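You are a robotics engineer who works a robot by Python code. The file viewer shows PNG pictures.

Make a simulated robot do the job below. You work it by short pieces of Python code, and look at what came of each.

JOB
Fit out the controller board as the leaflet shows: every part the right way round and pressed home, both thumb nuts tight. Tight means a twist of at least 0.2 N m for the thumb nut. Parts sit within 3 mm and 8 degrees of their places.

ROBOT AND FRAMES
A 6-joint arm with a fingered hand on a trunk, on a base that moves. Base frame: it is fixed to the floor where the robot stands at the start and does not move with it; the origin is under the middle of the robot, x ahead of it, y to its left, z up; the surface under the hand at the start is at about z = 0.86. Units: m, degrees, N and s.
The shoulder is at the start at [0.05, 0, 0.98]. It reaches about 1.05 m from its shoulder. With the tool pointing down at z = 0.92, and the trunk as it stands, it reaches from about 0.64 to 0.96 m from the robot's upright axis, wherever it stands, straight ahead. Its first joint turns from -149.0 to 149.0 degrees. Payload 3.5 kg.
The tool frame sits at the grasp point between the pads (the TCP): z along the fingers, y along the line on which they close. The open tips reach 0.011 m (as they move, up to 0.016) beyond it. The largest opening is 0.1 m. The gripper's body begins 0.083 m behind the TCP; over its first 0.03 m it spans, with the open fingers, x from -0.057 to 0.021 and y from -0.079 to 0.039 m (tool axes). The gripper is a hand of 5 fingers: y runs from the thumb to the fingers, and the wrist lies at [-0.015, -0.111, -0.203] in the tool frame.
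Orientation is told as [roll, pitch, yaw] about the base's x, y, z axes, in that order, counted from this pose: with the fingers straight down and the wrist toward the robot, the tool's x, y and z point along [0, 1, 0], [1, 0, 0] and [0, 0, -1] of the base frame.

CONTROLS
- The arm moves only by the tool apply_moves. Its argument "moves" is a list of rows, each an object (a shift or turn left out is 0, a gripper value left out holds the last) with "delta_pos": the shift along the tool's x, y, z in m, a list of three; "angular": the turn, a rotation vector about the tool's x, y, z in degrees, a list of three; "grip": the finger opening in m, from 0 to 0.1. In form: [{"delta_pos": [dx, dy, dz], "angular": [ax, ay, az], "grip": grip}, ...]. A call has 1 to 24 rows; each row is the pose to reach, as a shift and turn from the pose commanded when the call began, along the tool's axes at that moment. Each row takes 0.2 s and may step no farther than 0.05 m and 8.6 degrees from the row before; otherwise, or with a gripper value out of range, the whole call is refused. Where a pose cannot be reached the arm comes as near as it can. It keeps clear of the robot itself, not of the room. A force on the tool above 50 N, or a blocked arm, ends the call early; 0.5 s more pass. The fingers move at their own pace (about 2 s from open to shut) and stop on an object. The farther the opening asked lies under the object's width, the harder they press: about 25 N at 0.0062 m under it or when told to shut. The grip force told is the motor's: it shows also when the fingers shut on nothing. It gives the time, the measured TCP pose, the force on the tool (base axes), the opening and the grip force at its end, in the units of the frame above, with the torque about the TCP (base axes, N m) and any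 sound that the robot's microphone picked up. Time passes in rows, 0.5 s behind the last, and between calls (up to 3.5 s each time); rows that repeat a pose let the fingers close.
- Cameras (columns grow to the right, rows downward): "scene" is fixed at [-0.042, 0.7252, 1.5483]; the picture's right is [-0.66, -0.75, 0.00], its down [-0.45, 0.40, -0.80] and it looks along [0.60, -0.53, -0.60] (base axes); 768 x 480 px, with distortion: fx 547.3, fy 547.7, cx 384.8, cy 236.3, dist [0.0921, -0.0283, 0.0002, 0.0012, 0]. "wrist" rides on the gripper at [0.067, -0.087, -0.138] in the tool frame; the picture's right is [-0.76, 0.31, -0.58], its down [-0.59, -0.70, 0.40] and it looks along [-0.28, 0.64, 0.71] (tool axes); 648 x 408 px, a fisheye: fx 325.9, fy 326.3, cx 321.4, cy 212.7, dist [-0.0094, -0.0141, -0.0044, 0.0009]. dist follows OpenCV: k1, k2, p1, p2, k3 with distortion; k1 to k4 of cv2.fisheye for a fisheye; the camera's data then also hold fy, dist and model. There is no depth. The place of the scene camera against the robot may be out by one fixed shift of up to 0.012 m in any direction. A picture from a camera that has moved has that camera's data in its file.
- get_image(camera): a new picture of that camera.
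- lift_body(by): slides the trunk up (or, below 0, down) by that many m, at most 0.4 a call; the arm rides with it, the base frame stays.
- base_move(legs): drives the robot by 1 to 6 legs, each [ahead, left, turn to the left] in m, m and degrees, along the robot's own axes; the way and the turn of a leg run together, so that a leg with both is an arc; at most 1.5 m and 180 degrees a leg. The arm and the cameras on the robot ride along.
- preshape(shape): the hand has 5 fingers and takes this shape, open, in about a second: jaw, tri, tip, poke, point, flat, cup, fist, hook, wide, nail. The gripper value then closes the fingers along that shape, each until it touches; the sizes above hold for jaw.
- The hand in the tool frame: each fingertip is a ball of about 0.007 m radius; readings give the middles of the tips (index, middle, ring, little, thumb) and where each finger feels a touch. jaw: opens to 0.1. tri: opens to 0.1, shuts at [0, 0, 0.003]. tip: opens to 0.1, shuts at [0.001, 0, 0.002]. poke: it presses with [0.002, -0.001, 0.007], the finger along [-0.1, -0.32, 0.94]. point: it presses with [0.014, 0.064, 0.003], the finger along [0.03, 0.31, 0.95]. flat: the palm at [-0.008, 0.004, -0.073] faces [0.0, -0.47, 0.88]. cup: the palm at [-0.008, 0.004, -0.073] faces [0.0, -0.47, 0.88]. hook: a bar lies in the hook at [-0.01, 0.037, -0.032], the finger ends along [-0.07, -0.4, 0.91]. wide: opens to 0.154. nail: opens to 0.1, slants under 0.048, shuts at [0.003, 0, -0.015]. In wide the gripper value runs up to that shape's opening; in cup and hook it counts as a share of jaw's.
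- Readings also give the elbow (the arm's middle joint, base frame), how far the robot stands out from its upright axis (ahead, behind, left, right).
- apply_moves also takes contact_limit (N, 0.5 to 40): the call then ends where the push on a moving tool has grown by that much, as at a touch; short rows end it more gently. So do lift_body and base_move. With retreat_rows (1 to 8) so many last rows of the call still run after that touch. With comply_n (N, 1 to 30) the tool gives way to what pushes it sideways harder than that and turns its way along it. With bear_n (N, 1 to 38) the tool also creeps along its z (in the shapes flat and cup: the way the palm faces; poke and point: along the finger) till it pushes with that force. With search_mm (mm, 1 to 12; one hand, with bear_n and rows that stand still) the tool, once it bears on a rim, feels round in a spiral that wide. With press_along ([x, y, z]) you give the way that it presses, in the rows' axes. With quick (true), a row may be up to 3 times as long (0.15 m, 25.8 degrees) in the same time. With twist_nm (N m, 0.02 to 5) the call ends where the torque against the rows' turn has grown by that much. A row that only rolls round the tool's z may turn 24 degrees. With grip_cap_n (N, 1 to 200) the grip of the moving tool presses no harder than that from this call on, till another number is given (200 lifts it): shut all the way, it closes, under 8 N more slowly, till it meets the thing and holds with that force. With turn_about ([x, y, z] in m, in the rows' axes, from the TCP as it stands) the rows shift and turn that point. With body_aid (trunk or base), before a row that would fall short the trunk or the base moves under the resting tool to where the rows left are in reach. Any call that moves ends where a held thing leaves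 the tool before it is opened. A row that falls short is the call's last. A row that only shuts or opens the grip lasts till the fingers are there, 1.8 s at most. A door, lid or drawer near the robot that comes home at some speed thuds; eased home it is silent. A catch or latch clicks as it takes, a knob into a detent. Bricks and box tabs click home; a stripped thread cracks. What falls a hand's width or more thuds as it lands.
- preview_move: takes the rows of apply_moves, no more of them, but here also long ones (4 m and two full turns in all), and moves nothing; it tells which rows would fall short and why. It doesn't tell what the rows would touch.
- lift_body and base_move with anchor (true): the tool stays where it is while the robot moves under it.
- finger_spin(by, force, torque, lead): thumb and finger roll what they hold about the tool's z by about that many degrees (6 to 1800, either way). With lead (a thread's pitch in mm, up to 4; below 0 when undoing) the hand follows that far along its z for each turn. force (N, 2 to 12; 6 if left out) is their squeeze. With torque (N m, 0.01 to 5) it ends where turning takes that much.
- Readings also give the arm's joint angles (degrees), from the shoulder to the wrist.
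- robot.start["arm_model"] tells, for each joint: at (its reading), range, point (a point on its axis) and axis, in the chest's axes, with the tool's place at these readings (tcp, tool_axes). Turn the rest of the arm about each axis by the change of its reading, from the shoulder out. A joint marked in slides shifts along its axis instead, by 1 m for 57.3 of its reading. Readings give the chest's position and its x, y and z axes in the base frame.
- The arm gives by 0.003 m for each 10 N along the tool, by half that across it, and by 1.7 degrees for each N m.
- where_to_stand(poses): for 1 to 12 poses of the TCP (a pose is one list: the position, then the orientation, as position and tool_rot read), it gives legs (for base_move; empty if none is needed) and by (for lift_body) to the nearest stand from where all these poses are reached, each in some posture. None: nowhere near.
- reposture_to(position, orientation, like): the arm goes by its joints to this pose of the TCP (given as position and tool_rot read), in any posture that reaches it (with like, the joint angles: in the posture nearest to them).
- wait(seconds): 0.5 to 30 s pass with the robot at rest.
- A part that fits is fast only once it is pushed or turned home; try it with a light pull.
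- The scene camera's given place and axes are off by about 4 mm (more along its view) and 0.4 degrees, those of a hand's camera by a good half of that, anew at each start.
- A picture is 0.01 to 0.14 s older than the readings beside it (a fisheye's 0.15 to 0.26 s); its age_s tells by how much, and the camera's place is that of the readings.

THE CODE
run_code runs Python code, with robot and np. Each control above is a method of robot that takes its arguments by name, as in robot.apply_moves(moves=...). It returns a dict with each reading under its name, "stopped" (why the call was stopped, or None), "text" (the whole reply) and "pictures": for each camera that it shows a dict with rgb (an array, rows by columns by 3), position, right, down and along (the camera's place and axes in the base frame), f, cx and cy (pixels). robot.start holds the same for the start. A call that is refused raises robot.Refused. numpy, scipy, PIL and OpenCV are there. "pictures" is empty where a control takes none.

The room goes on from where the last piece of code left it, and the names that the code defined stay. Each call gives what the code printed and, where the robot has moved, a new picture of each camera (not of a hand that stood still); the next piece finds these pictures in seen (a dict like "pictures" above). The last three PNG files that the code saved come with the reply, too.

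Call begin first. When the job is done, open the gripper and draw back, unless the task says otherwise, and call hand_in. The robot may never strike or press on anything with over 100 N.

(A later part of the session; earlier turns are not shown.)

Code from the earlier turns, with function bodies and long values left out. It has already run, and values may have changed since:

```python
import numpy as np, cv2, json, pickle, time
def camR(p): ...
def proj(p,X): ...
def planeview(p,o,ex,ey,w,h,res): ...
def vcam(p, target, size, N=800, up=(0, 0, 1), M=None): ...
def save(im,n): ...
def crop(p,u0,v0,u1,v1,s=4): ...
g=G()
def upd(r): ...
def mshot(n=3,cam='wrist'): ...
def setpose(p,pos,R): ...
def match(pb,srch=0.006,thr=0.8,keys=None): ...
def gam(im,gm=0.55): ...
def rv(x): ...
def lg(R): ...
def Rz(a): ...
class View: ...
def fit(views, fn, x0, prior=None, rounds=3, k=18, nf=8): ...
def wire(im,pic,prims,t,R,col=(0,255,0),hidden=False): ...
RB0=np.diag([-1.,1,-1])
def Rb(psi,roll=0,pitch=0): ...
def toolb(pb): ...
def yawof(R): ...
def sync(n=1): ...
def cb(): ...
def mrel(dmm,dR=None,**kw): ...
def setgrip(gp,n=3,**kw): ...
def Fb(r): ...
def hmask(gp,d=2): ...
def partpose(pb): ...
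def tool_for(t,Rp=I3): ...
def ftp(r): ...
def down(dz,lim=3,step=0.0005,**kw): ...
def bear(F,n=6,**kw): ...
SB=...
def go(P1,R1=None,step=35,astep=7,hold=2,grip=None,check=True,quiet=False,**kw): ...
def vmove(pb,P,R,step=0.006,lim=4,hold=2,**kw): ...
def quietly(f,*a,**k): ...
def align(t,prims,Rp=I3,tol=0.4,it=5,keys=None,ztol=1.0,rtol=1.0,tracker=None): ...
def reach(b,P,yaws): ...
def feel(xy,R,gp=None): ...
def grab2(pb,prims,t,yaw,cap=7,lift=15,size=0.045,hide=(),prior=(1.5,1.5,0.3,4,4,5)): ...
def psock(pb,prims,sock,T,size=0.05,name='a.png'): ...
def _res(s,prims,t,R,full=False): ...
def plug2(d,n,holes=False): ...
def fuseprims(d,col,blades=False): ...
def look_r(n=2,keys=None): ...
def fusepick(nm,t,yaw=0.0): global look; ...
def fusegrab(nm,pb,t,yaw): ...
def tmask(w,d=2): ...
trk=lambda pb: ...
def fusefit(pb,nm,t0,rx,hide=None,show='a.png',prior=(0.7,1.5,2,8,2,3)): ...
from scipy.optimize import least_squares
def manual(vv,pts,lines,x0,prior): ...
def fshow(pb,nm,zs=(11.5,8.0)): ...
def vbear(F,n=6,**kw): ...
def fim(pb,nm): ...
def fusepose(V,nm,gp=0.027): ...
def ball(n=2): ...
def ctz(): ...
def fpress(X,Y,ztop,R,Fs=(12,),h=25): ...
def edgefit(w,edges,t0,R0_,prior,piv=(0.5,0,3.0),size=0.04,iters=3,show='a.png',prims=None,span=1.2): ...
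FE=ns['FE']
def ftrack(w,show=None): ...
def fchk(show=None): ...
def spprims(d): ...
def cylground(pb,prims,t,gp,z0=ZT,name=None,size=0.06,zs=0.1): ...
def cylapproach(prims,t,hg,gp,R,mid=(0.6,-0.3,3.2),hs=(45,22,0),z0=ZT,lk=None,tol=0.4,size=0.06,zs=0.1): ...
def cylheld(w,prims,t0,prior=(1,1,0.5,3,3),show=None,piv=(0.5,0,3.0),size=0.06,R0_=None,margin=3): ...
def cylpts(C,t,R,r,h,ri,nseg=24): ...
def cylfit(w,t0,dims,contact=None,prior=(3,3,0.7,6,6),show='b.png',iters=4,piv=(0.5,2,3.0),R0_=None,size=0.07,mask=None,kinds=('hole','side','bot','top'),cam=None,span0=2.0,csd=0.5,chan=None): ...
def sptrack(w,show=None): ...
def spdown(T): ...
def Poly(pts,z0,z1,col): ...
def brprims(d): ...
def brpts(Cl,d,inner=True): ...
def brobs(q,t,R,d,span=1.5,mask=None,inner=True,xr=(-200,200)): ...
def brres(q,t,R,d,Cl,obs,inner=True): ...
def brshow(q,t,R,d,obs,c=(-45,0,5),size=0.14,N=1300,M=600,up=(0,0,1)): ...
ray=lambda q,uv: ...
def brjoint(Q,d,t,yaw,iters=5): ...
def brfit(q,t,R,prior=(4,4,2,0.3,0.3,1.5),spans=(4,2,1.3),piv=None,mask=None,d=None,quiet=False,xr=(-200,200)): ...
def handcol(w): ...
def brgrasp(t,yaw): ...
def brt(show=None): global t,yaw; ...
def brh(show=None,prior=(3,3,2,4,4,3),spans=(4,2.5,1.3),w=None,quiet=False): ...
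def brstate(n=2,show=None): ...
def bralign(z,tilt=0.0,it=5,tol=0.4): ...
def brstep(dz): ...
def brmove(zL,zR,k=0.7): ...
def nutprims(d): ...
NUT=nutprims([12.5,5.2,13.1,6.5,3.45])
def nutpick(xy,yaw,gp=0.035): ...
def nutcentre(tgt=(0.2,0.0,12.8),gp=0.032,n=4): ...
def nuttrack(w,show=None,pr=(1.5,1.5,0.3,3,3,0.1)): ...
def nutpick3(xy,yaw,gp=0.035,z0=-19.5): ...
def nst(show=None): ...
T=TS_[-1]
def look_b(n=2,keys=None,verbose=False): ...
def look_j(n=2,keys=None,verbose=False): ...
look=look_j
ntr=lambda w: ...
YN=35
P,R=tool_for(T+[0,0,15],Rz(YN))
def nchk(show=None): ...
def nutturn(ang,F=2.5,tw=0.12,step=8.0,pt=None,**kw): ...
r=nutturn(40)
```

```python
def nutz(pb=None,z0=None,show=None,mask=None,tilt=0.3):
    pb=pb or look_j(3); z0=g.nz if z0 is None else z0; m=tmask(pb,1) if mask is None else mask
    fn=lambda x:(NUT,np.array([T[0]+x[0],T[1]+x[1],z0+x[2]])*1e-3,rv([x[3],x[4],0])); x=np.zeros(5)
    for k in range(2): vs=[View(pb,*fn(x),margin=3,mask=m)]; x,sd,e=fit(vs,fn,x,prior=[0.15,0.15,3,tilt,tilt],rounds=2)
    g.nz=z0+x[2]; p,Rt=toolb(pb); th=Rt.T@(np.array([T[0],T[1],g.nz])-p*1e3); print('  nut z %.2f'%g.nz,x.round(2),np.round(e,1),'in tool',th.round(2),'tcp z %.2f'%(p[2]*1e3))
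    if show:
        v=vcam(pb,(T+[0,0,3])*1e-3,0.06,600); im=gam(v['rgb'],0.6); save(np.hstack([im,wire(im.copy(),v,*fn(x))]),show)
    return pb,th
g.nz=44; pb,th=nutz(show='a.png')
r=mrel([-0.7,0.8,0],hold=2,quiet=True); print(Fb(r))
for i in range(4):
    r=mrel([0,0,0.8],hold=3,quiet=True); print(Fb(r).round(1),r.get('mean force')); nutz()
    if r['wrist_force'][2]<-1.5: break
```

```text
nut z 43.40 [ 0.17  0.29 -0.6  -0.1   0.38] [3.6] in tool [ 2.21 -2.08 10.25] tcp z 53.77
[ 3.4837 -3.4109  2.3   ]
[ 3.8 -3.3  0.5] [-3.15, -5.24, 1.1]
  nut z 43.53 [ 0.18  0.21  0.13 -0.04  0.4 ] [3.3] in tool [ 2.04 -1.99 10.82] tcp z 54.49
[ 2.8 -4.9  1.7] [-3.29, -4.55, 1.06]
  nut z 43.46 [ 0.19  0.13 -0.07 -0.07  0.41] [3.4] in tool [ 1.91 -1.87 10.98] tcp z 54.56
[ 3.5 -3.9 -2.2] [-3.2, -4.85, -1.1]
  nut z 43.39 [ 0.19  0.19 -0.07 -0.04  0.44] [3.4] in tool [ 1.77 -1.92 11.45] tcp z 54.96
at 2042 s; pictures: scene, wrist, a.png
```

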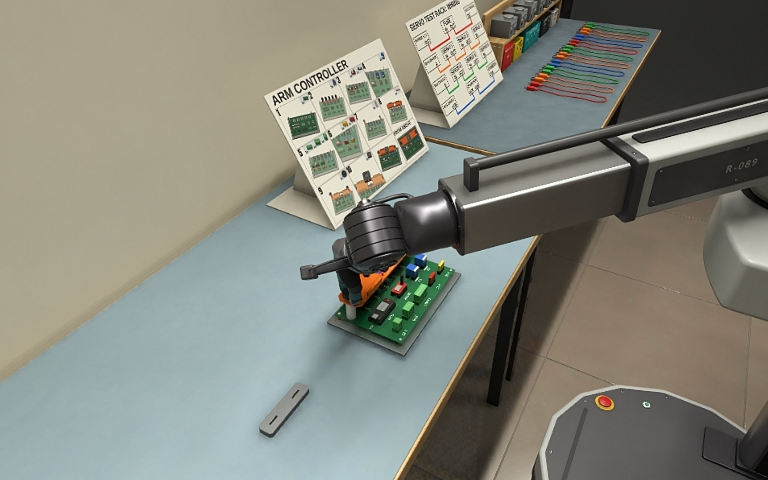

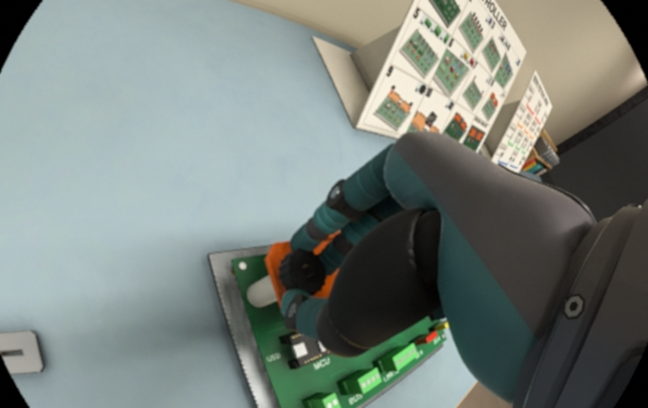

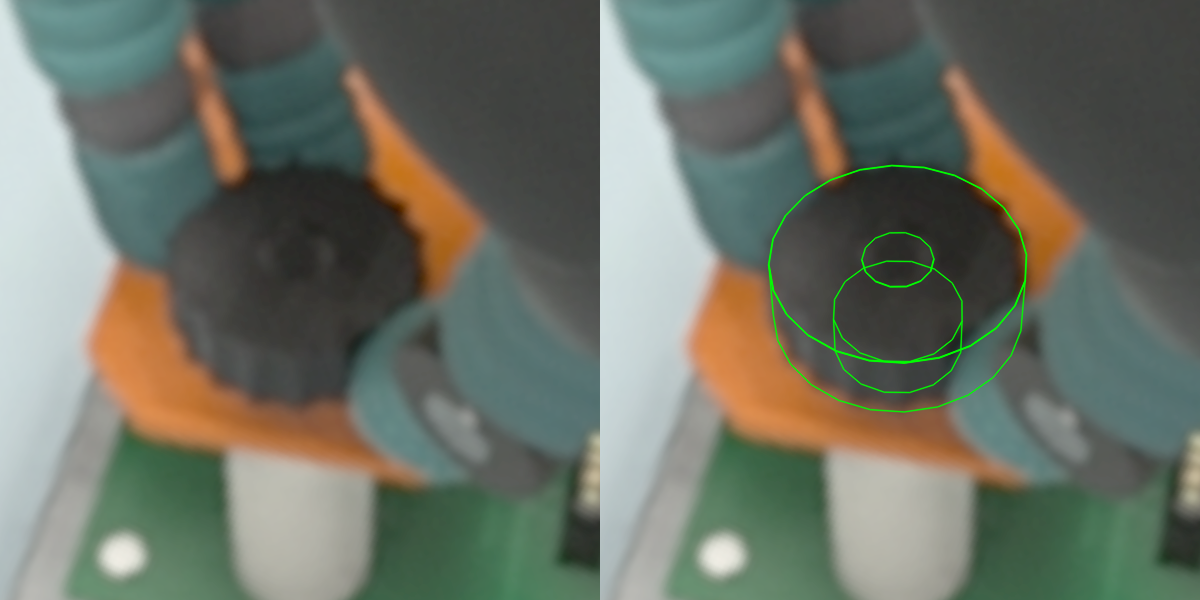

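```python
def relax(fz=None,n=4,k=0.3,tol=1.0):
    for i in range(n):
        r=upd(robot.wait(seconds=0.8)); F=np.array(r['mean force'])@g.BR; print('  F',F.round(1),'M',r['ft_torque'],'gf',r['grasp_force'])
        d=np.array([F[0],F[1],0 if fz is None else (F[2]-fz)])
        if abs(d).max()<tol: break
        mrel(np.clip(d*k,-1.5,1.5),hold=1,quiet=True)
    return r
relax(); nutz()
r=mrel([0,0,0.7],hold=4,quiet=True); print(Fb(r).round(1),r.get('mean force')); nutz();
```

```text
F [ 4.  -4.2 -1.3] M [0.03, 0.04, 0.01] gf 7.1
  F [ 2.  -2.  -1.8] M [0.0, 0.06, 0.04] gf 7.3
  F [ 1.6 -1.1 -2. ] M [0.03, 0.03, 0.02] gf 7.2
  F [-0.7 -0.8  0.1] M [0.05, 0.02, 0.02] gf 7.6
  nut z 43.30 [ 0.16  0.18 -0.1  -0.14  0.35] [4.] in tool [ 3.26 -2.11 11.65] tcp z 55.11
[-0.3  0.  -0.9] [-0.22, 0.74, -1.27]
  nut z 43.38 [ 0.17  0.15  0.08 -0.09  0.37] [3.7] in tool [ 3.23 -1.75 11.92] tcp z 55.45
at 2048 s; pictures: scene, wrist
```

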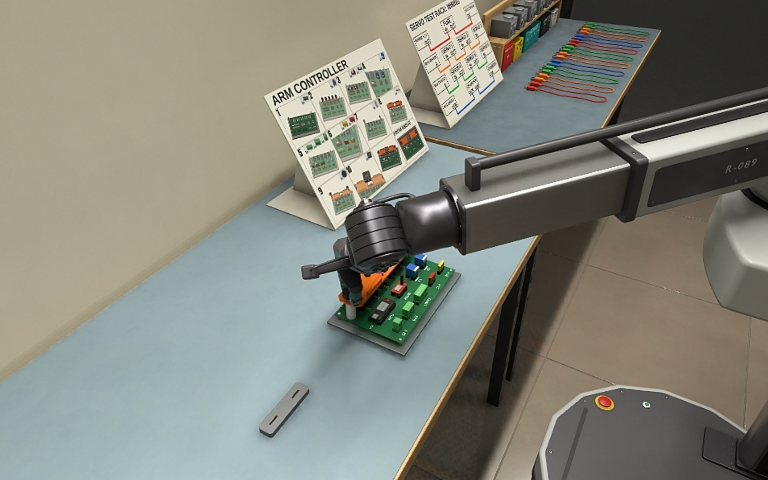

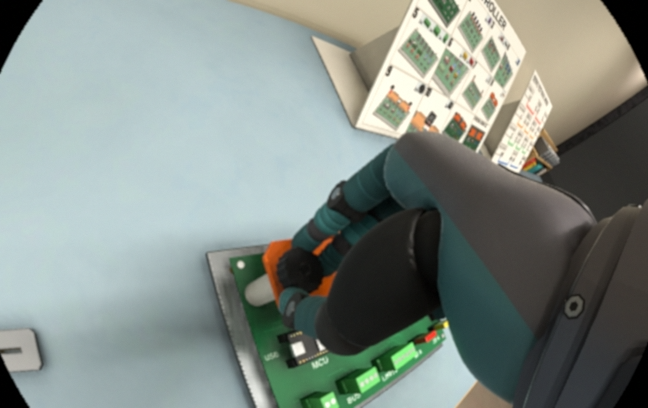

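```python
def letgo(gp=0.034,up=25):
    for cap in (4,2): r=setgrip(0.0,2,grip_cap_n=cap)
    r=setgrip(gp,4); print(ftp(r))
    r=mrel([0,0,up],step=0.004,contact_limit=3,quiet=True,grip_cap_n=7); print(r['stopped']); assert not r['stopped']; sync(1)
def overnut(yaw,zt,mid=(0.3,0.3),gp=0.034,hs=(14,0),tol=0.45,R=None):
    R=Rb(yaw) if R is None else R; Pt=np.array([T[0],T[1],zt+3.2])-R@[mid[0],mid[1],3.2]; Pt[2]=zt
    if cb()[0][2]>zt+18: go(Pt+[0,0,22],R,quiet=True,grip=gp)
    for h in hs:
        pb=look_j(2); r=vmove(pb,Pt+[0,0,h],R,step=0.004,lim=2.5)
        if r['stopped']: print('TOUCH',ftp(r)); break
    for i in range(4):
        pb=look_j(2); p,Rt=toolb(pb); d=Pt-p*1e3
        if (abs(d[:2]).max()<tol and abs(d[2])<0.6) or i==3: break
        r=mrel(d*0.75,hold=3,quiet=True,contact_limit=2.5)
    print('over nut: left',d.round(2),ftp(g.r)); return pb
letgo(); r=upd(robot.preshape(shape='tip')); r=setgrip(0.033,3)
pb=overnut(0,55.3,gp=0.033); nutz(pb,show='a.png',mask=hmask(0.033,3));
```

```text
t=2052.0 idx [ 9.2 24.3  3.9] th [  0.5 -24.8   3.3] gf 0.0 touch None F [-0.2, 0.6, -0.1]
None
over nut: left [-0.07 -0.03  0.49] t=2065.1 idx [ 0.4 24.4  3.9] th [ -0.2 -25.3   2.5] gf 0.1 touch None F [0.6, 0.0, 0.3]
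  nut z 43.02 [ 0.17  0.22 -0.35 -0.79  0.39] [3.3] in tool [ 0.4   0.26 11.79] tcp z 54.81
at 2065 s; pictures: scene, wrist, a.png
```

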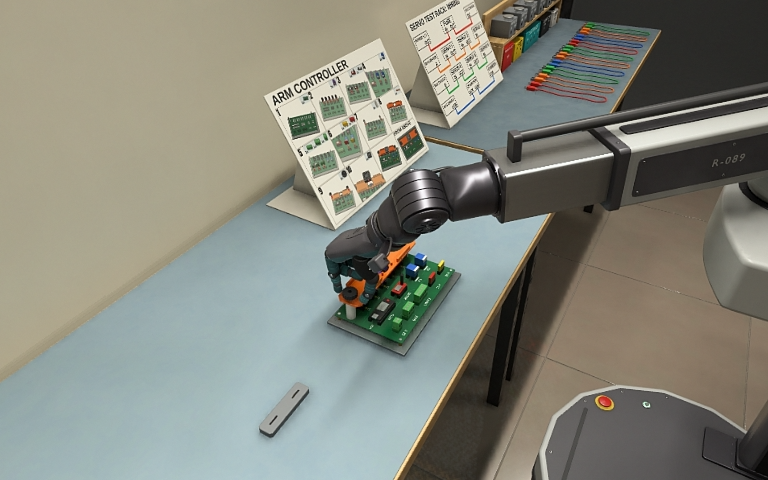

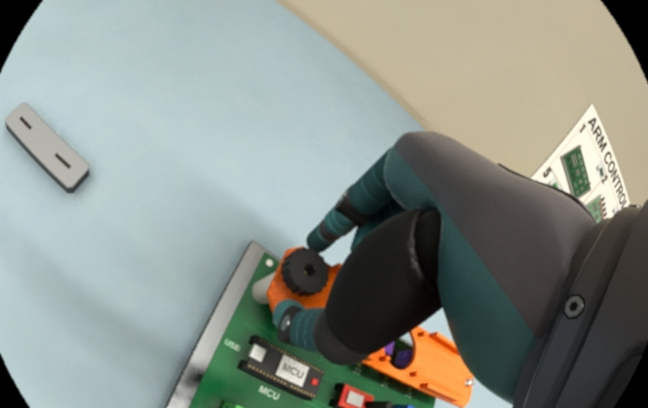

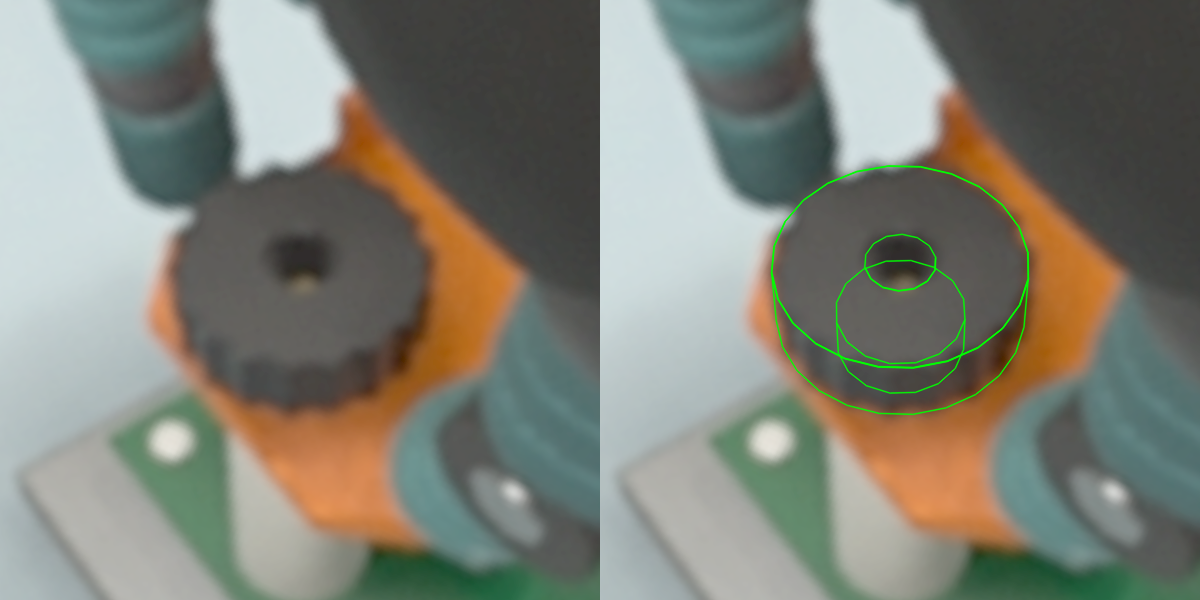

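```python
r=upd(robot.finger_spin(by=360,force=6,torque=0.1,lead=0.8)); print(r['text']); sync(1)
pb,th=nutz(show='a.png',mask=hmask(0.029,3))
```

```text
time_s: 2088.2
position: [0.4951, 0.3345, 0.9365]
tool_rot: [-0.2, 0.0, 18.6]
wrist_force: [0.3, -0.5, 0.4]
mean force: [0.78, 0.05, 0.08]
ft_torque: [0.0, -0.01, -0.02]
width: 0.0274
grasp_force: 0.1
shape: tip
fingertips: [[0.0075, 0.0209, 0.0045], [-0.0099, -0.0126, -0.0355], [-0.023, -0.0171, -0.0431], [-0.0332, -0.0143, -0.0512], [-0.0068, -0.0202, 0.0028]]
joint angles: [-41.4, 84.6, 0.0, 7.4, -28.0, -58.6, 50.9]
elbow: [0.3462, 0.195, 1.1492]
trunk travel left (down, up): [-0.691, 0.019]
robot x, y, heading: [0.046, -0.2582, 18.8]
stands out: [0.656, 0.331, 0.502, 0.318]
chest position: [0.0459, -0.2576, 1.1955]
chest axes: [[0.9465, 0.3227, 0.0008], [-0.3227, 0.9465, -0.0016], [-0.0013, 0.0012, 1.0]]
fingers rolled: 361.0
strokes: 10
  nut z 41.94 [ 0.24  0.16 -1.09 -0.39  0.36] [3.2] in tool [ 0.76  0.29 12.72] tcp z 54.66
at 2088 s; pictures: scene, wrist, a.png
```

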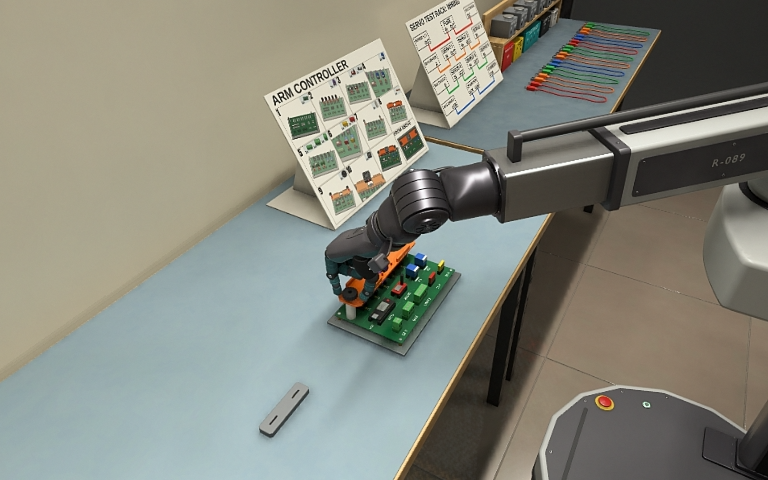

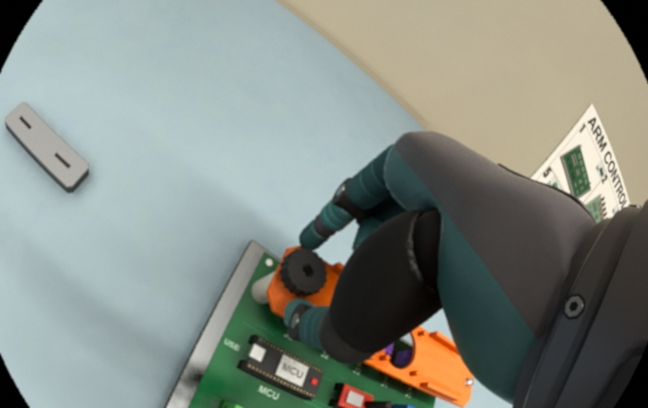

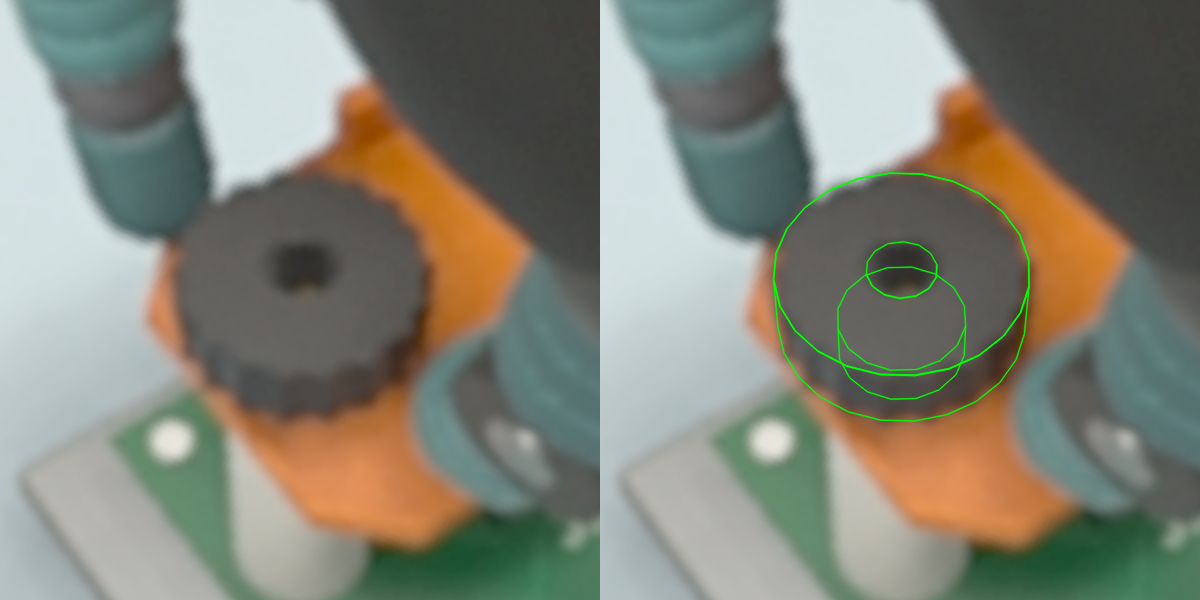

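```python
r=mrel([0,0,-0.6],hold=2,quiet=True)
r=upd(robot.finger_spin(by=500,force=6,torque=0.1,lead=0.8)); print([l for l in r['text'].split('\n') if l.split(':')[0] not in ('position','tool_rot','elbow','chest axes','chest position','joint angles','stands out','robot x, y, heading','trunk travel left (down, up)')]); sync(1)
pb,th=nutz(show='a.png',mask=hmask(0.029,3))
```

```text
['time_s: 2119.6', 'wrist_force: [0.0, 1.0, 0.9]', 'mean force: [0.08, -0.16, -0.2]', 'ft_torque: [0.03, 0.02, -0.03]', 'width: 0.0322', 'grasp_force: 0.0', 'shape: tip', 'fingertips: [[0.004, 0.0229, 0.0039], [-0.0094, -0.0099, -0.0295], [-0.0241, -0.0146, -0.0369], [-0.0332, -0.0148, -0.0471], [-0.0052, -0.0221, 0.0027]]', 'fingers rolled: 498.0', 'strokes: 14']
  nut z 40.48 [ 0.08  0.16 -1.45 -0.2   0.27] [3.4] in tool [ 0.42  0.45 12.76] tcp z 53.24
at 2120 s; pictures: scene, wrist, a.png
```

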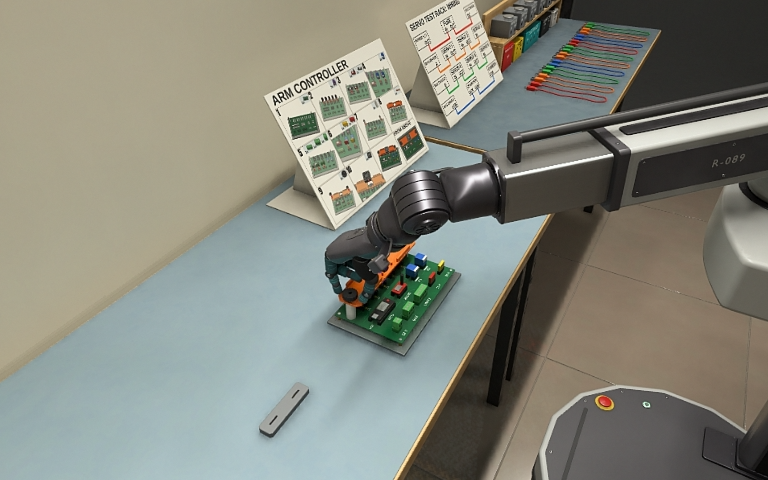

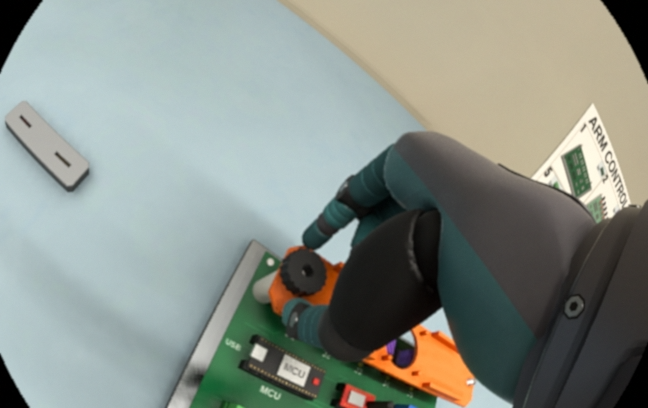

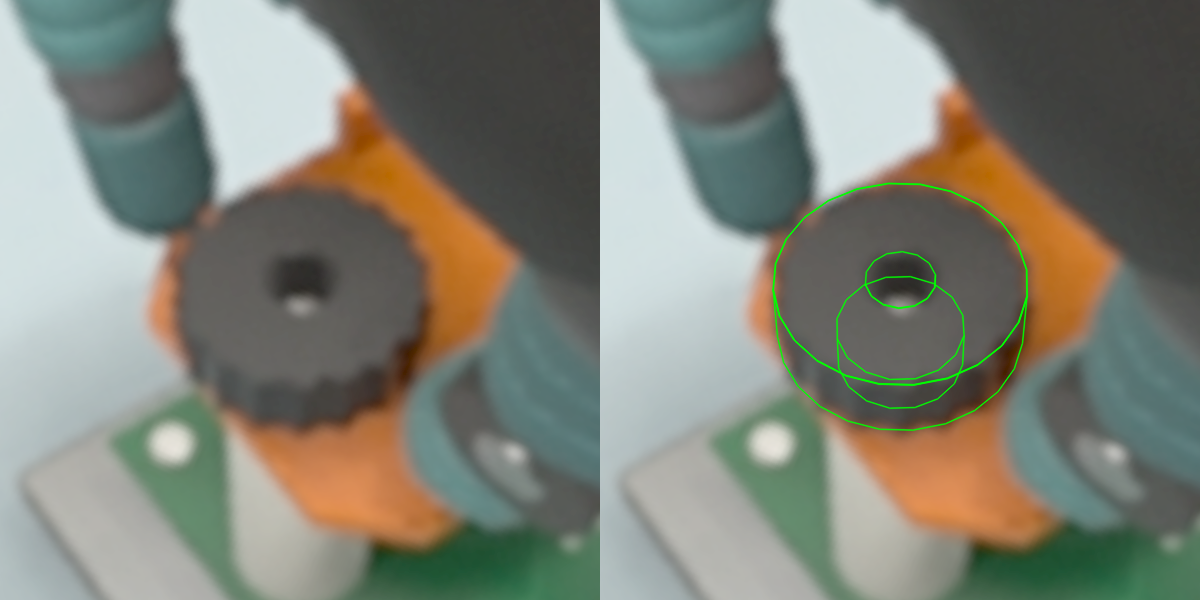

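```python
def spin(by,**kw):
    r=upd(robot.finger_spin(by=by,**kw)); print([l for l in r['text'].split('\n') if l.split(':')[0] not in ('position','elbow','chest axes','chest position','joint angles','stands out','robot x, y, heading','trunk travel left (down, up)','shape','wrist_force')]); sync(1); return r
r=spin(540,force=6,torque=0.1,lead=0.4)
pb,th=nutz(show='a.png',mask=hmask(0.029,3))
```

```text
['time_s: 2141.2', 'tool_rot: [-0.2, 0.0, 18.6]', 'ft_torque: [-0.03, 0.0, 0.0]', 'width: 0.0321', 'grasp_force: 0.1', 'fingertips: [[0.0006, 0.0234, 0.0043], [-0.0099, -0.0119, -0.0319], [-0.0229, -0.0173, -0.0413], [-0.0334, -0.0158, -0.0493], [-0.0007, -0.0246, 0.0033]]', 'fingers rolled: 135.0', 'strokes: 4', 'stopped: the grip shut on nothing']
  nut z 40.39 [ 0.    0.17 -0.1   0.04  0.23] [3.2] in tool [0.21 0.31 9.96] tcp z 50.34
at 2141 s; pictures: scene, wrist, a.png
```

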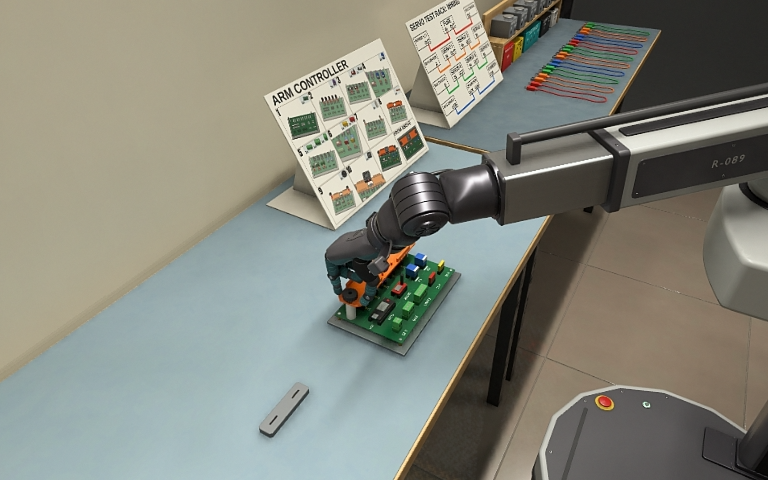

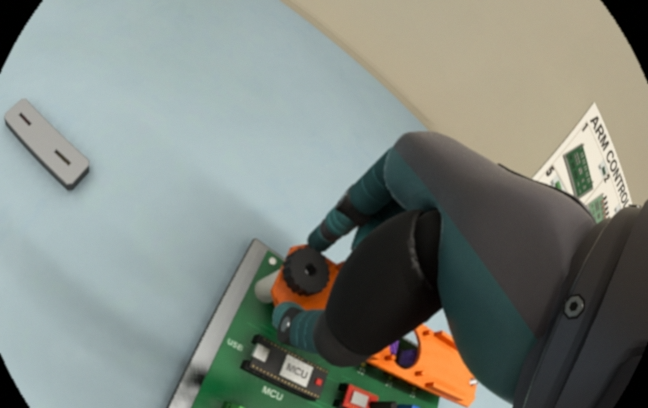

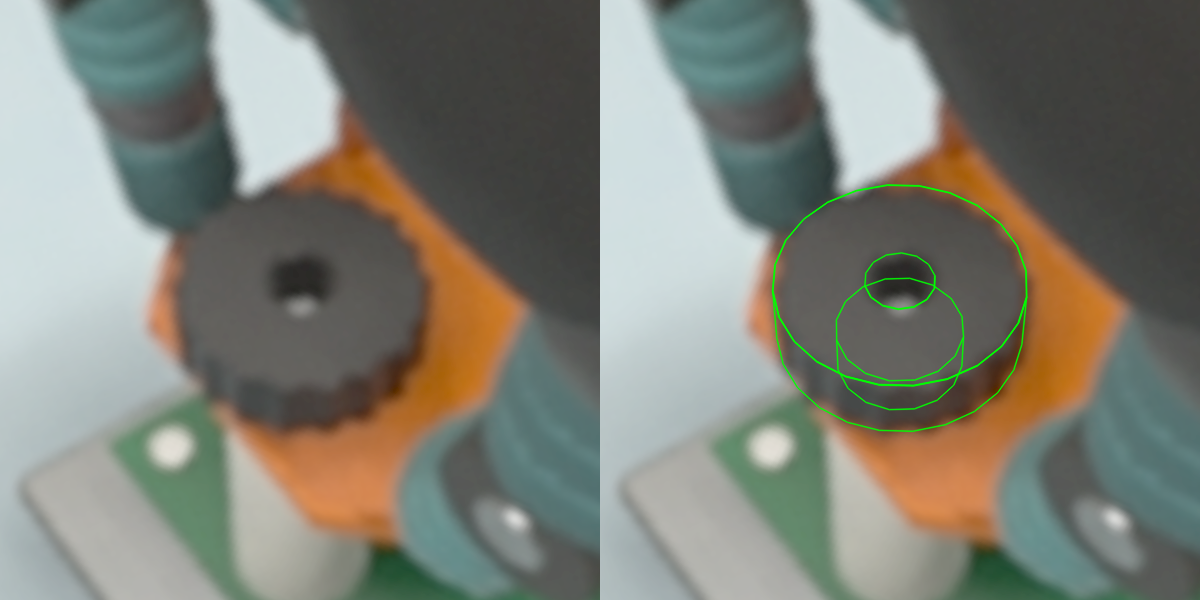

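```python
r=mrel([0,0,28],step=0.004,contact_limit=3,quiet=True,grip_cap_n=7); print(r['stopped']); sync(1)
r=upd(robot.preshape(shape='tri')); r=setgrip(0.032,3)
pb=overnut(12,53.8,mid=(0.8,0.5),gp=0.032); pb,th=nutz(pb,mask=hmask(0.032,3))
def tinfo(r): return 'gf %.1f w %.1f F %s M %s touch %s'%(r['grasp_force'],r['width']*1e3,Fb(r).round(1),r['ft_torque'],[None if a is None else (np.array(a)*1e3).round(1).tolist() for a in np.array(r.get('touch',[None]*5),dtype=object)[[0,1,4]]])
r=setgrip(0.0,6,grip_cap_n=8); print(tinfo(r))
r=setgrip(0.0,5,grip_cap_n=15); print(tinfo(r))
r=setgrip(0.0,5,grip_cap_n=25); print(tinfo(r))
r=relax(fz=0,tol=1.5); print(tinfo(r)); pb,th=nutz(show='a.png')
```

```text
None
over nut: left [ 0.1  -0.04  0.23] t=2150.1 idx [ 8.8 23.5  4.2] th [ -0.1 -24.    3. ] gf 0.0 touch None F [0.1, -0.1, -0.3]
  nut z 39.51 [ 0.11  0.18 -0.88 -0.42 -0.1 ] [2.9] in tool [ 0.61  0.41 14.06] tcp z 53.57
gf 8.0 w 18.3 F [ 0.2 -0.3 -1.1] M [0.02, 0.04, -0.02] touch [[8.3, 12.4, 4.3], [-6.1, 11.1, 4.3], [1.2, -10.5, 3.2]]
gf 15.0 w 14.9 F [ 0.5  1.8 -0.2] M [0.02, -0.01, -0.03] touch [[8.4, 12.7, 4.1], [-5.7, 10.4, 2.8], [1.5, -10.5, 2.8]]
gf 25.1 w 13.7 F [-1.  -1.  -0.7] M [0.0, -0.02, 0.1] touch [[8.1, 11.5, 4.1], [-9.0, 8.7, 2.9], [0.3, -11.2, 2.0]]
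  F [ 0.6 -0.6  0.1] M [-0.01, -0.03, 0.0] gf 25.0
gf 25.0 w 13.1 F [ 2.   1.  -0.1] M [-0.01, -0.03, 0.0] touch [[7.5, 12.7, 3.8], [-6.1, 10.3, 3.5], [1.9, -11.2, 3.7]]
  nut z 38.83 [ 0.09  0.24 -0.67 -0.83  0.22] [2.9] in tool [ 0.31  0.66 14.4 ] tcp z 53.23
at 2155 s; pictures: scene, wrist, a.png
```

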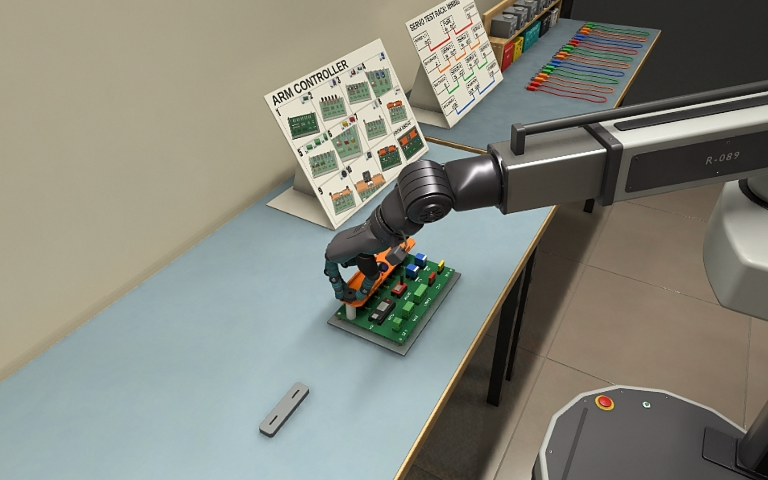

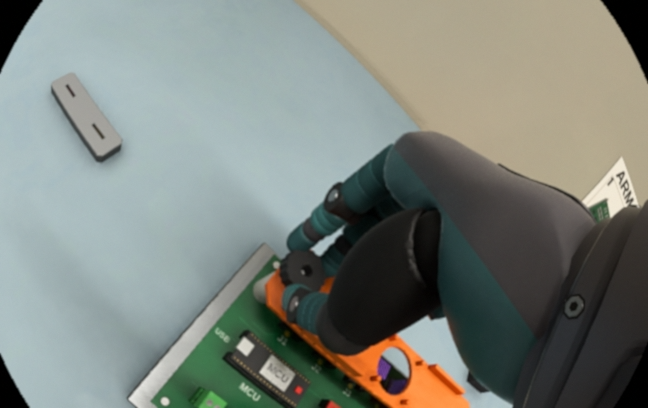

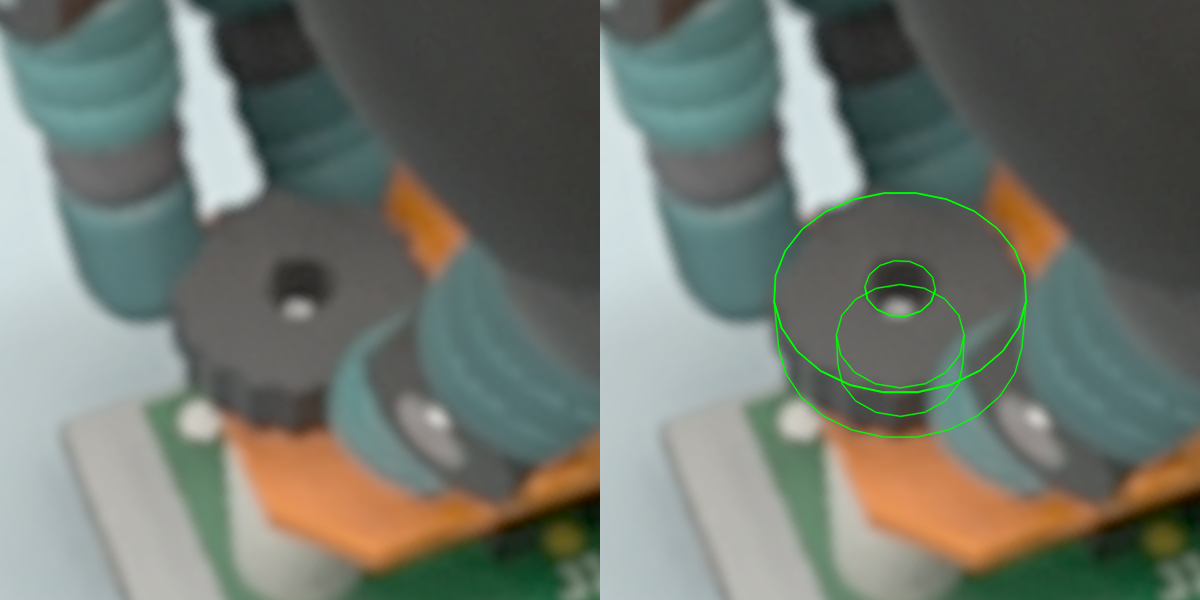

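```python
def mz(n=4):
    M=[]
    for i in range(n): r=upd(robot.wait(seconds=0.5)); M.append(r['ft_torque'][2])
    return np.mean(M),r
def tighten(tgt=0.30,step=5,maxang=60,pt=(0.6,0.6,3.5)):
    y0=yawof(cb()[1]); tot=0
    while tot<maxang:
        r=quietly(nutturn,step,F=0,tw=0.3,step=2.5,pt=pt); m,r=mz(3); tot=y0-yawof(cb()[1])
        print('turned %.1f Mz %.3f'%(tot,m),tinfo(r),[l for l in r['text'].split('\n') if l.startswith('heard')])
        if m>tgt: return True
        if abs(Fb(r)[:2]).max()>4: quietly(relax,None,2,0.25,2)
    return False
print(mz(6)[0]); ok=tighten(maxang=40); print(ok); pb,th=nutz(show='a.png')
```

```text
0.021666666666666667
turned 4.7 Mz 0.110 gf 25.1 w 13.0 F [ 1.   0.1 -0.7] M [0.04, -0.03, 0.11] touch [[6.7, 12.5, 3.5], [-7.3, 9.9, 3.8], [1.2, -10.9, 1.9]] []
turned 10.0 Mz 0.167 gf 24.7 w 13.0 F [ 1.1  0.5 -0.1] M [-0.03, 0.0, 0.12] touch [[6.6, 12.1, 3.9], [-6.1, 9.7, 3.9], [1.6, -10.6, 2.5]] []
turned 14.7 Mz 0.197 gf 24.6 w 13.0 F [-0.9  0.2  0.1] M [-0.01, -0.02, 0.19] touch [[6.8, 11.2, 4.1], [-7.4, 10.0, 5.0], [1.2, -11.6, 3.7]] []
turned 19.8 Mz 0.223 gf 25.7 w 13.0 F [1.7 0.9 0.1] M [0.0, -0.03, 0.24] touch [[5.4, 13.0, 4.1], [-7.7, 9.6, 3.6], [0.3, -10.7, 3.7]] []
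turned 24.6 Mz 0.153 gf 24.8 w 12.9 F [0.9 0.8 0.3] M [0.03, 0.0, 0.14] touch [[4.5, 11.5, 4.0], [-6.5, 9.0, 4.6], [0.8, -10.3, 2.5]] []
turned 29.8 Mz 0.230 gf 25.3 w 12.8 F [0.6 1.9 0.3] M [-0.01, -0.04, 0.24] touch [[5.3, 12.0, 3.7], [-7.4, 10.0, 4.5], [-0.3, -10.7, 2.8]] []
turned 34.6 Mz 0.230 gf 25.3 w 12.7 F [1.2 0.1 0. ] M [0.01, 0.0, 0.17] touch [[6.7, 12.6, 4.6], [-7.4, 10.4, 3.7], [-0.1, -11.7, 2.5]] []
turned 39.8 Mz 0.137 gf 25.5 w 11.8 F [ 6.6 -5.6  0. ] M [-0.02, 0.01, 0.1] touch [[11.9, 11.7, 3.4], [-4.4, 7.5, 1.7], [2.9, -11.0, 2.7]] []
turned 45.2 Mz -0.073 gf 25.2 w 4.8 F [3.  1.4 0. ] M [-0.01, -0.04, -0.03] touch [[10.5, 12.5, 4.3], None, [1.9, -5.0, 1.5]] []
False
  nut z 42.89 [ 0.08  0.14  4.05 -0.22  0.13] [7.6] in tool [ 5.62 -2.3  11.47] tcp z 54.32
at 2183 s; pictures: scene, wrist, a.png
```

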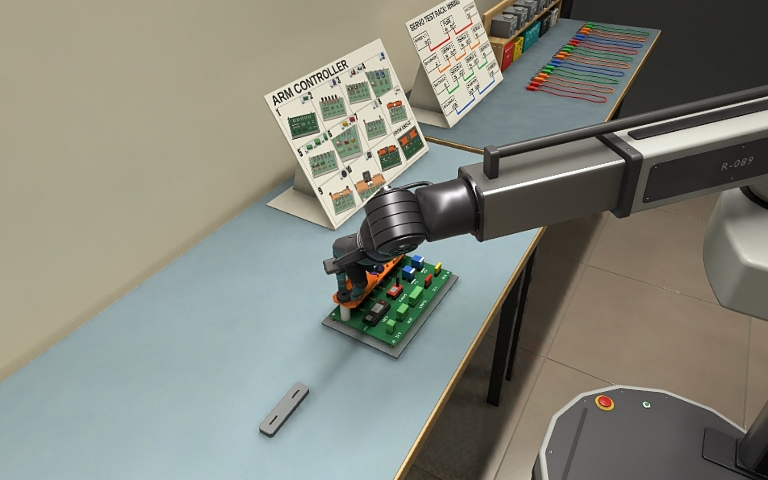

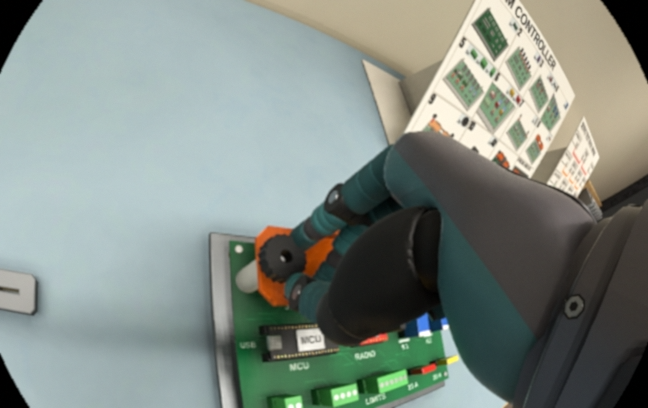

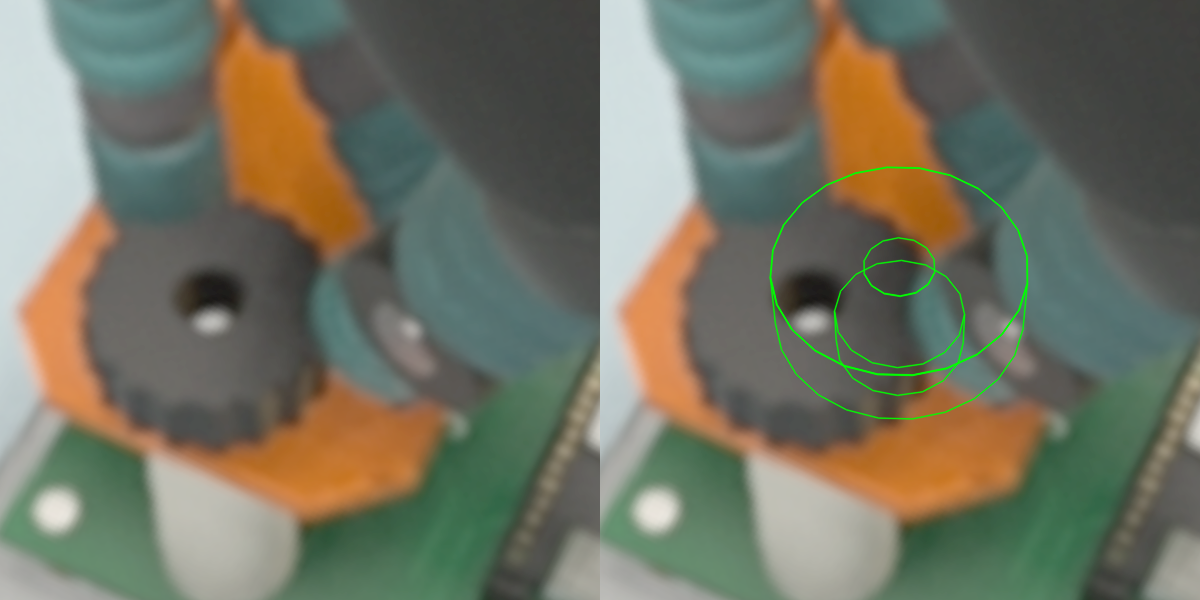

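```python
print(tinfo(g.r),(np.array(g.r['fingertips'])*1e3).round(1).tolist())
for cap in (12,6,3): r=setgrip(0.0,2,grip_cap_n=cap)
r=setgrip(0.036,5); print(tinfo(r))
r=mrel([0,0,35],step=0.003,contact_limit=2.5,quiet=True,grip_cap_n=7); print(r['stopped']); sync(1)
s=mshot(4,'scene'); q=dict(SB); q['rgb']=s['rgb']; ms=match(q,0.016,0.8)
for k,v in ms.items(): print(k,(FE[k]['X'][:2]*1e3).round(),(v[2][:2]*1e3).round(1),round(v[1],2))
```

```text
gf 25.2 w 4.8 F [3.  1.4 0. ] M [-0.01, -0.04, -0.03] touch [[10.5, 12.5, 4.3], None, [1.9, -5.0, 1.5]] [[10.9, 17.1, 4.1], [-9.3, -3.6, -3.5], [-23.8, -19.1, -55.8], [-32.0, -17.4, -63.2], [0.9, -8.7, 2.4]]
gf 0.1 w 34.5 F [0.1 2.2 1.7] M [0.05, -0.13, 0.06] touch [[6.8, 28.3, 8.5], None, None]
OFF/STOP  stopped in row 1: the force on the tool changed by as much as was asked; the commanded pose now lies on the row's line, as far along as the tool got [ 0.0009 -0.0004 -0.0341]
stopped in row 1: the force on the tool changed by as much as was asked; the commanded pose now lies on the row's line, as far along as the tool got
TL [-100.   60.] [-6.5  7.3] 0.93
BL [-100.  -60.] [-9.9  7.2] 0.96
Y1 [-65.  27.] [-7.6  6.3] 0.82
Y2 [-32.  27.] [-6.7 -9.3] 0.84
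Y3 [-0. 27.] [-7.1  4.5] 0.91
Y4 [32. 27.] [-6.9  3.4] 0.93
Y5 [65. 27.] [-7.   2.7] 0.82
J2 [-32.  21.] [ -5.6 -12.2] 0.84
USB [-98.  -4.] [-9.1  6.8] 0.89
MCU [-63. -21.] [-8.6  6.1] 0.85
RADIO [ -2. -21.] [-8.4  4.8] 0.84
K1 [ 46. -22.] [-8.9  3.2] 0.83
K2 [ 83. -22.] [-8.7  2.2] 0.85
V12 [-83. -59.] [-9.6  6.9] 0.88
BUS [-45. -59.] [-9.4  5.5] 0.93
LIM [  2. -59.] [-9.3  4.5] 0.89
A10 [ 49. -59.] [-9.8  3.1] 0.83
A20 [ 87. -59.] [-9.8  2.2] 0.87
at 2189 s; pictures: scene, wrist
```

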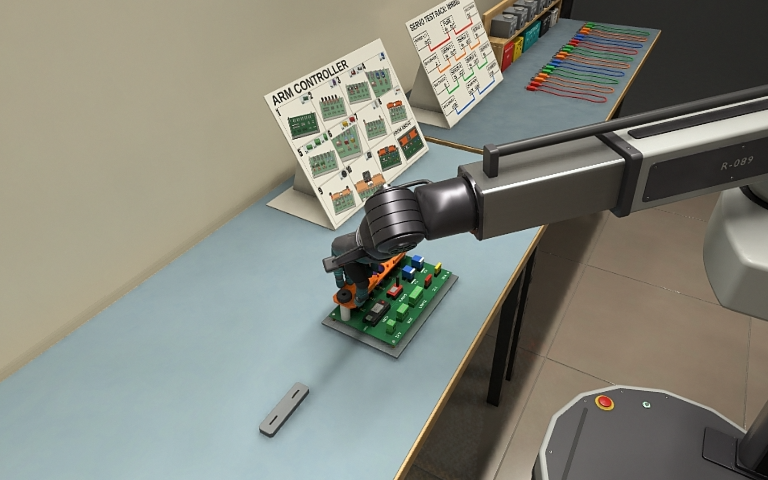

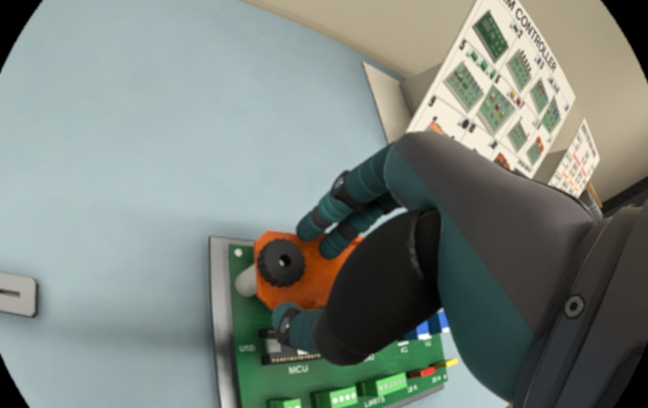

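```python
print(tinfo(g.r))
r=mrel([0,0,35],step=0.003,contact_limit=4,quiet=True); print(r['stopped'],tinfo(r)); sync(1)
def reframe(verbose=True,srch=0.016):
    """board motion as the scene camera sees it, against SB"""
    global SB
    s=mshot(4,'scene'); q=dict(SB); q['rgb']=s['rgb']
    ms=match(q,srch,0.83,keys=('TL','BL','BR','USB','MCU','RADIO','K1','K2','V12','BUS','LIM','A10','A20'))
    X=np.array([FE[k]['X'][:2]*1e3 for k in ms]); D=np.array([v[2][:2]*1e3 for v in ms.values()])
    s_=least_squares(lambda x:(X@Rz(x[2])[:2,:2].T+x[:2]-X-D).ravel(),np.zeros(3),loss='soft_l1',f_scale=0.4); x=s_.x
    if verbose: print('board moved',x.round(2),'n',len(ms),'res',np.abs(s_.fun).mean().round(2))
    return x
def applyframe(x):
    global SB
    Rr=Rz(x[2]); d=np.array([x[0],x[1],0])*1e-3
    g.BO=g.BO+g.BR@d; g.BR=g.BR@Rr; SB=setpose(SB,Rr.T@(SB['position']-d),Rr.T@camR(SB)); g.moved=getattr(g,'moved',np.zeros(3))+x; print('total moved',g.moved.round(1))
x=reframe(); applyframe(x); reframe(srch=0.004);
```

```text
gf 0.1 w 34.4 F [-0.5  0.9  1.6] M [0.03, -0.08, 0.04] touch [[5.5, 29.3, 10.0], None, None]
None gf 0.1 w 34.6 F [-0.1 -0.1 -0.7] M [0.01, -0.01, -0.02] touch [None, None, None]
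board moved [-8.11  4.48 -1.51] n 11 res 0.17
total moved [-8.1  4.5 -1.5]
board moved [-0.02 -0.    0.  ] n 13 res 0.16
at 2192 s; pictures: scene, wrist
```

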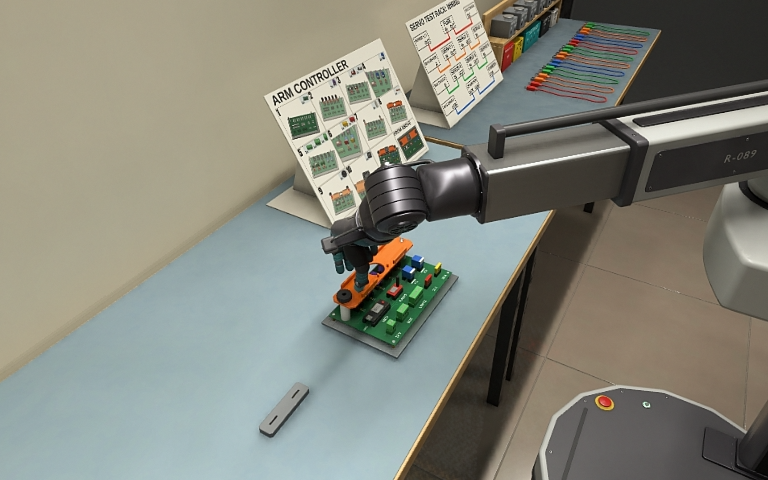

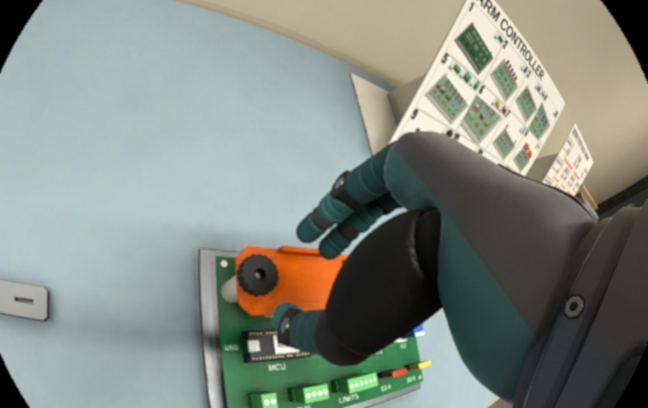

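```python
g.joff=np.zeros(3); g.nz=39.7
def knurl(pb,show=None,zt=None,ang=(150,300)):
    """phase of the teeth on the nut's top rim, degrees (board frame), from the side facing the camera"""
    zt=52.8 if zt is None else zt; im=planeview(pb,np.array([T[0],T[1],zt])*1e-3,[1,0,0],[0,-1,0],0.044,0.044,0.00008).astype(float)
    if show: save(gam(im,0.5),show)
    return im
pb=overnut(10,52.8,mid=(0.5,0.5),gp=0.032); pb=look_j(4,verbose=True); pb,th=nutz(pb,mask=hmask(0.032,3)); K0=knurl(pb,'a.png'); PK0=pb
```

```text
over nut: left [-0.44 -0.2  -0.25] t=2197.7 idx [ 8.  23.1  4. ] th [  0.2 -24.    2.7] gf 0.2 touch None F [0.5, 0.6, -0.1]
joint [-2.6  -0.39 -0.81 -0.02  0.02  0.23] sd [0.17 0.24 0.37 0.2  0.15 0.12] 55 ['TL', 'USB', 'MCU']
  nut z 39.67 [ 0.01  0.19 -0.03 -0.51 -0.02] [2.9] in tool [ 0.94  0.33 13.39] tcp z 53.06
at 2198 s; pictures: scene, wrist, a.png
```

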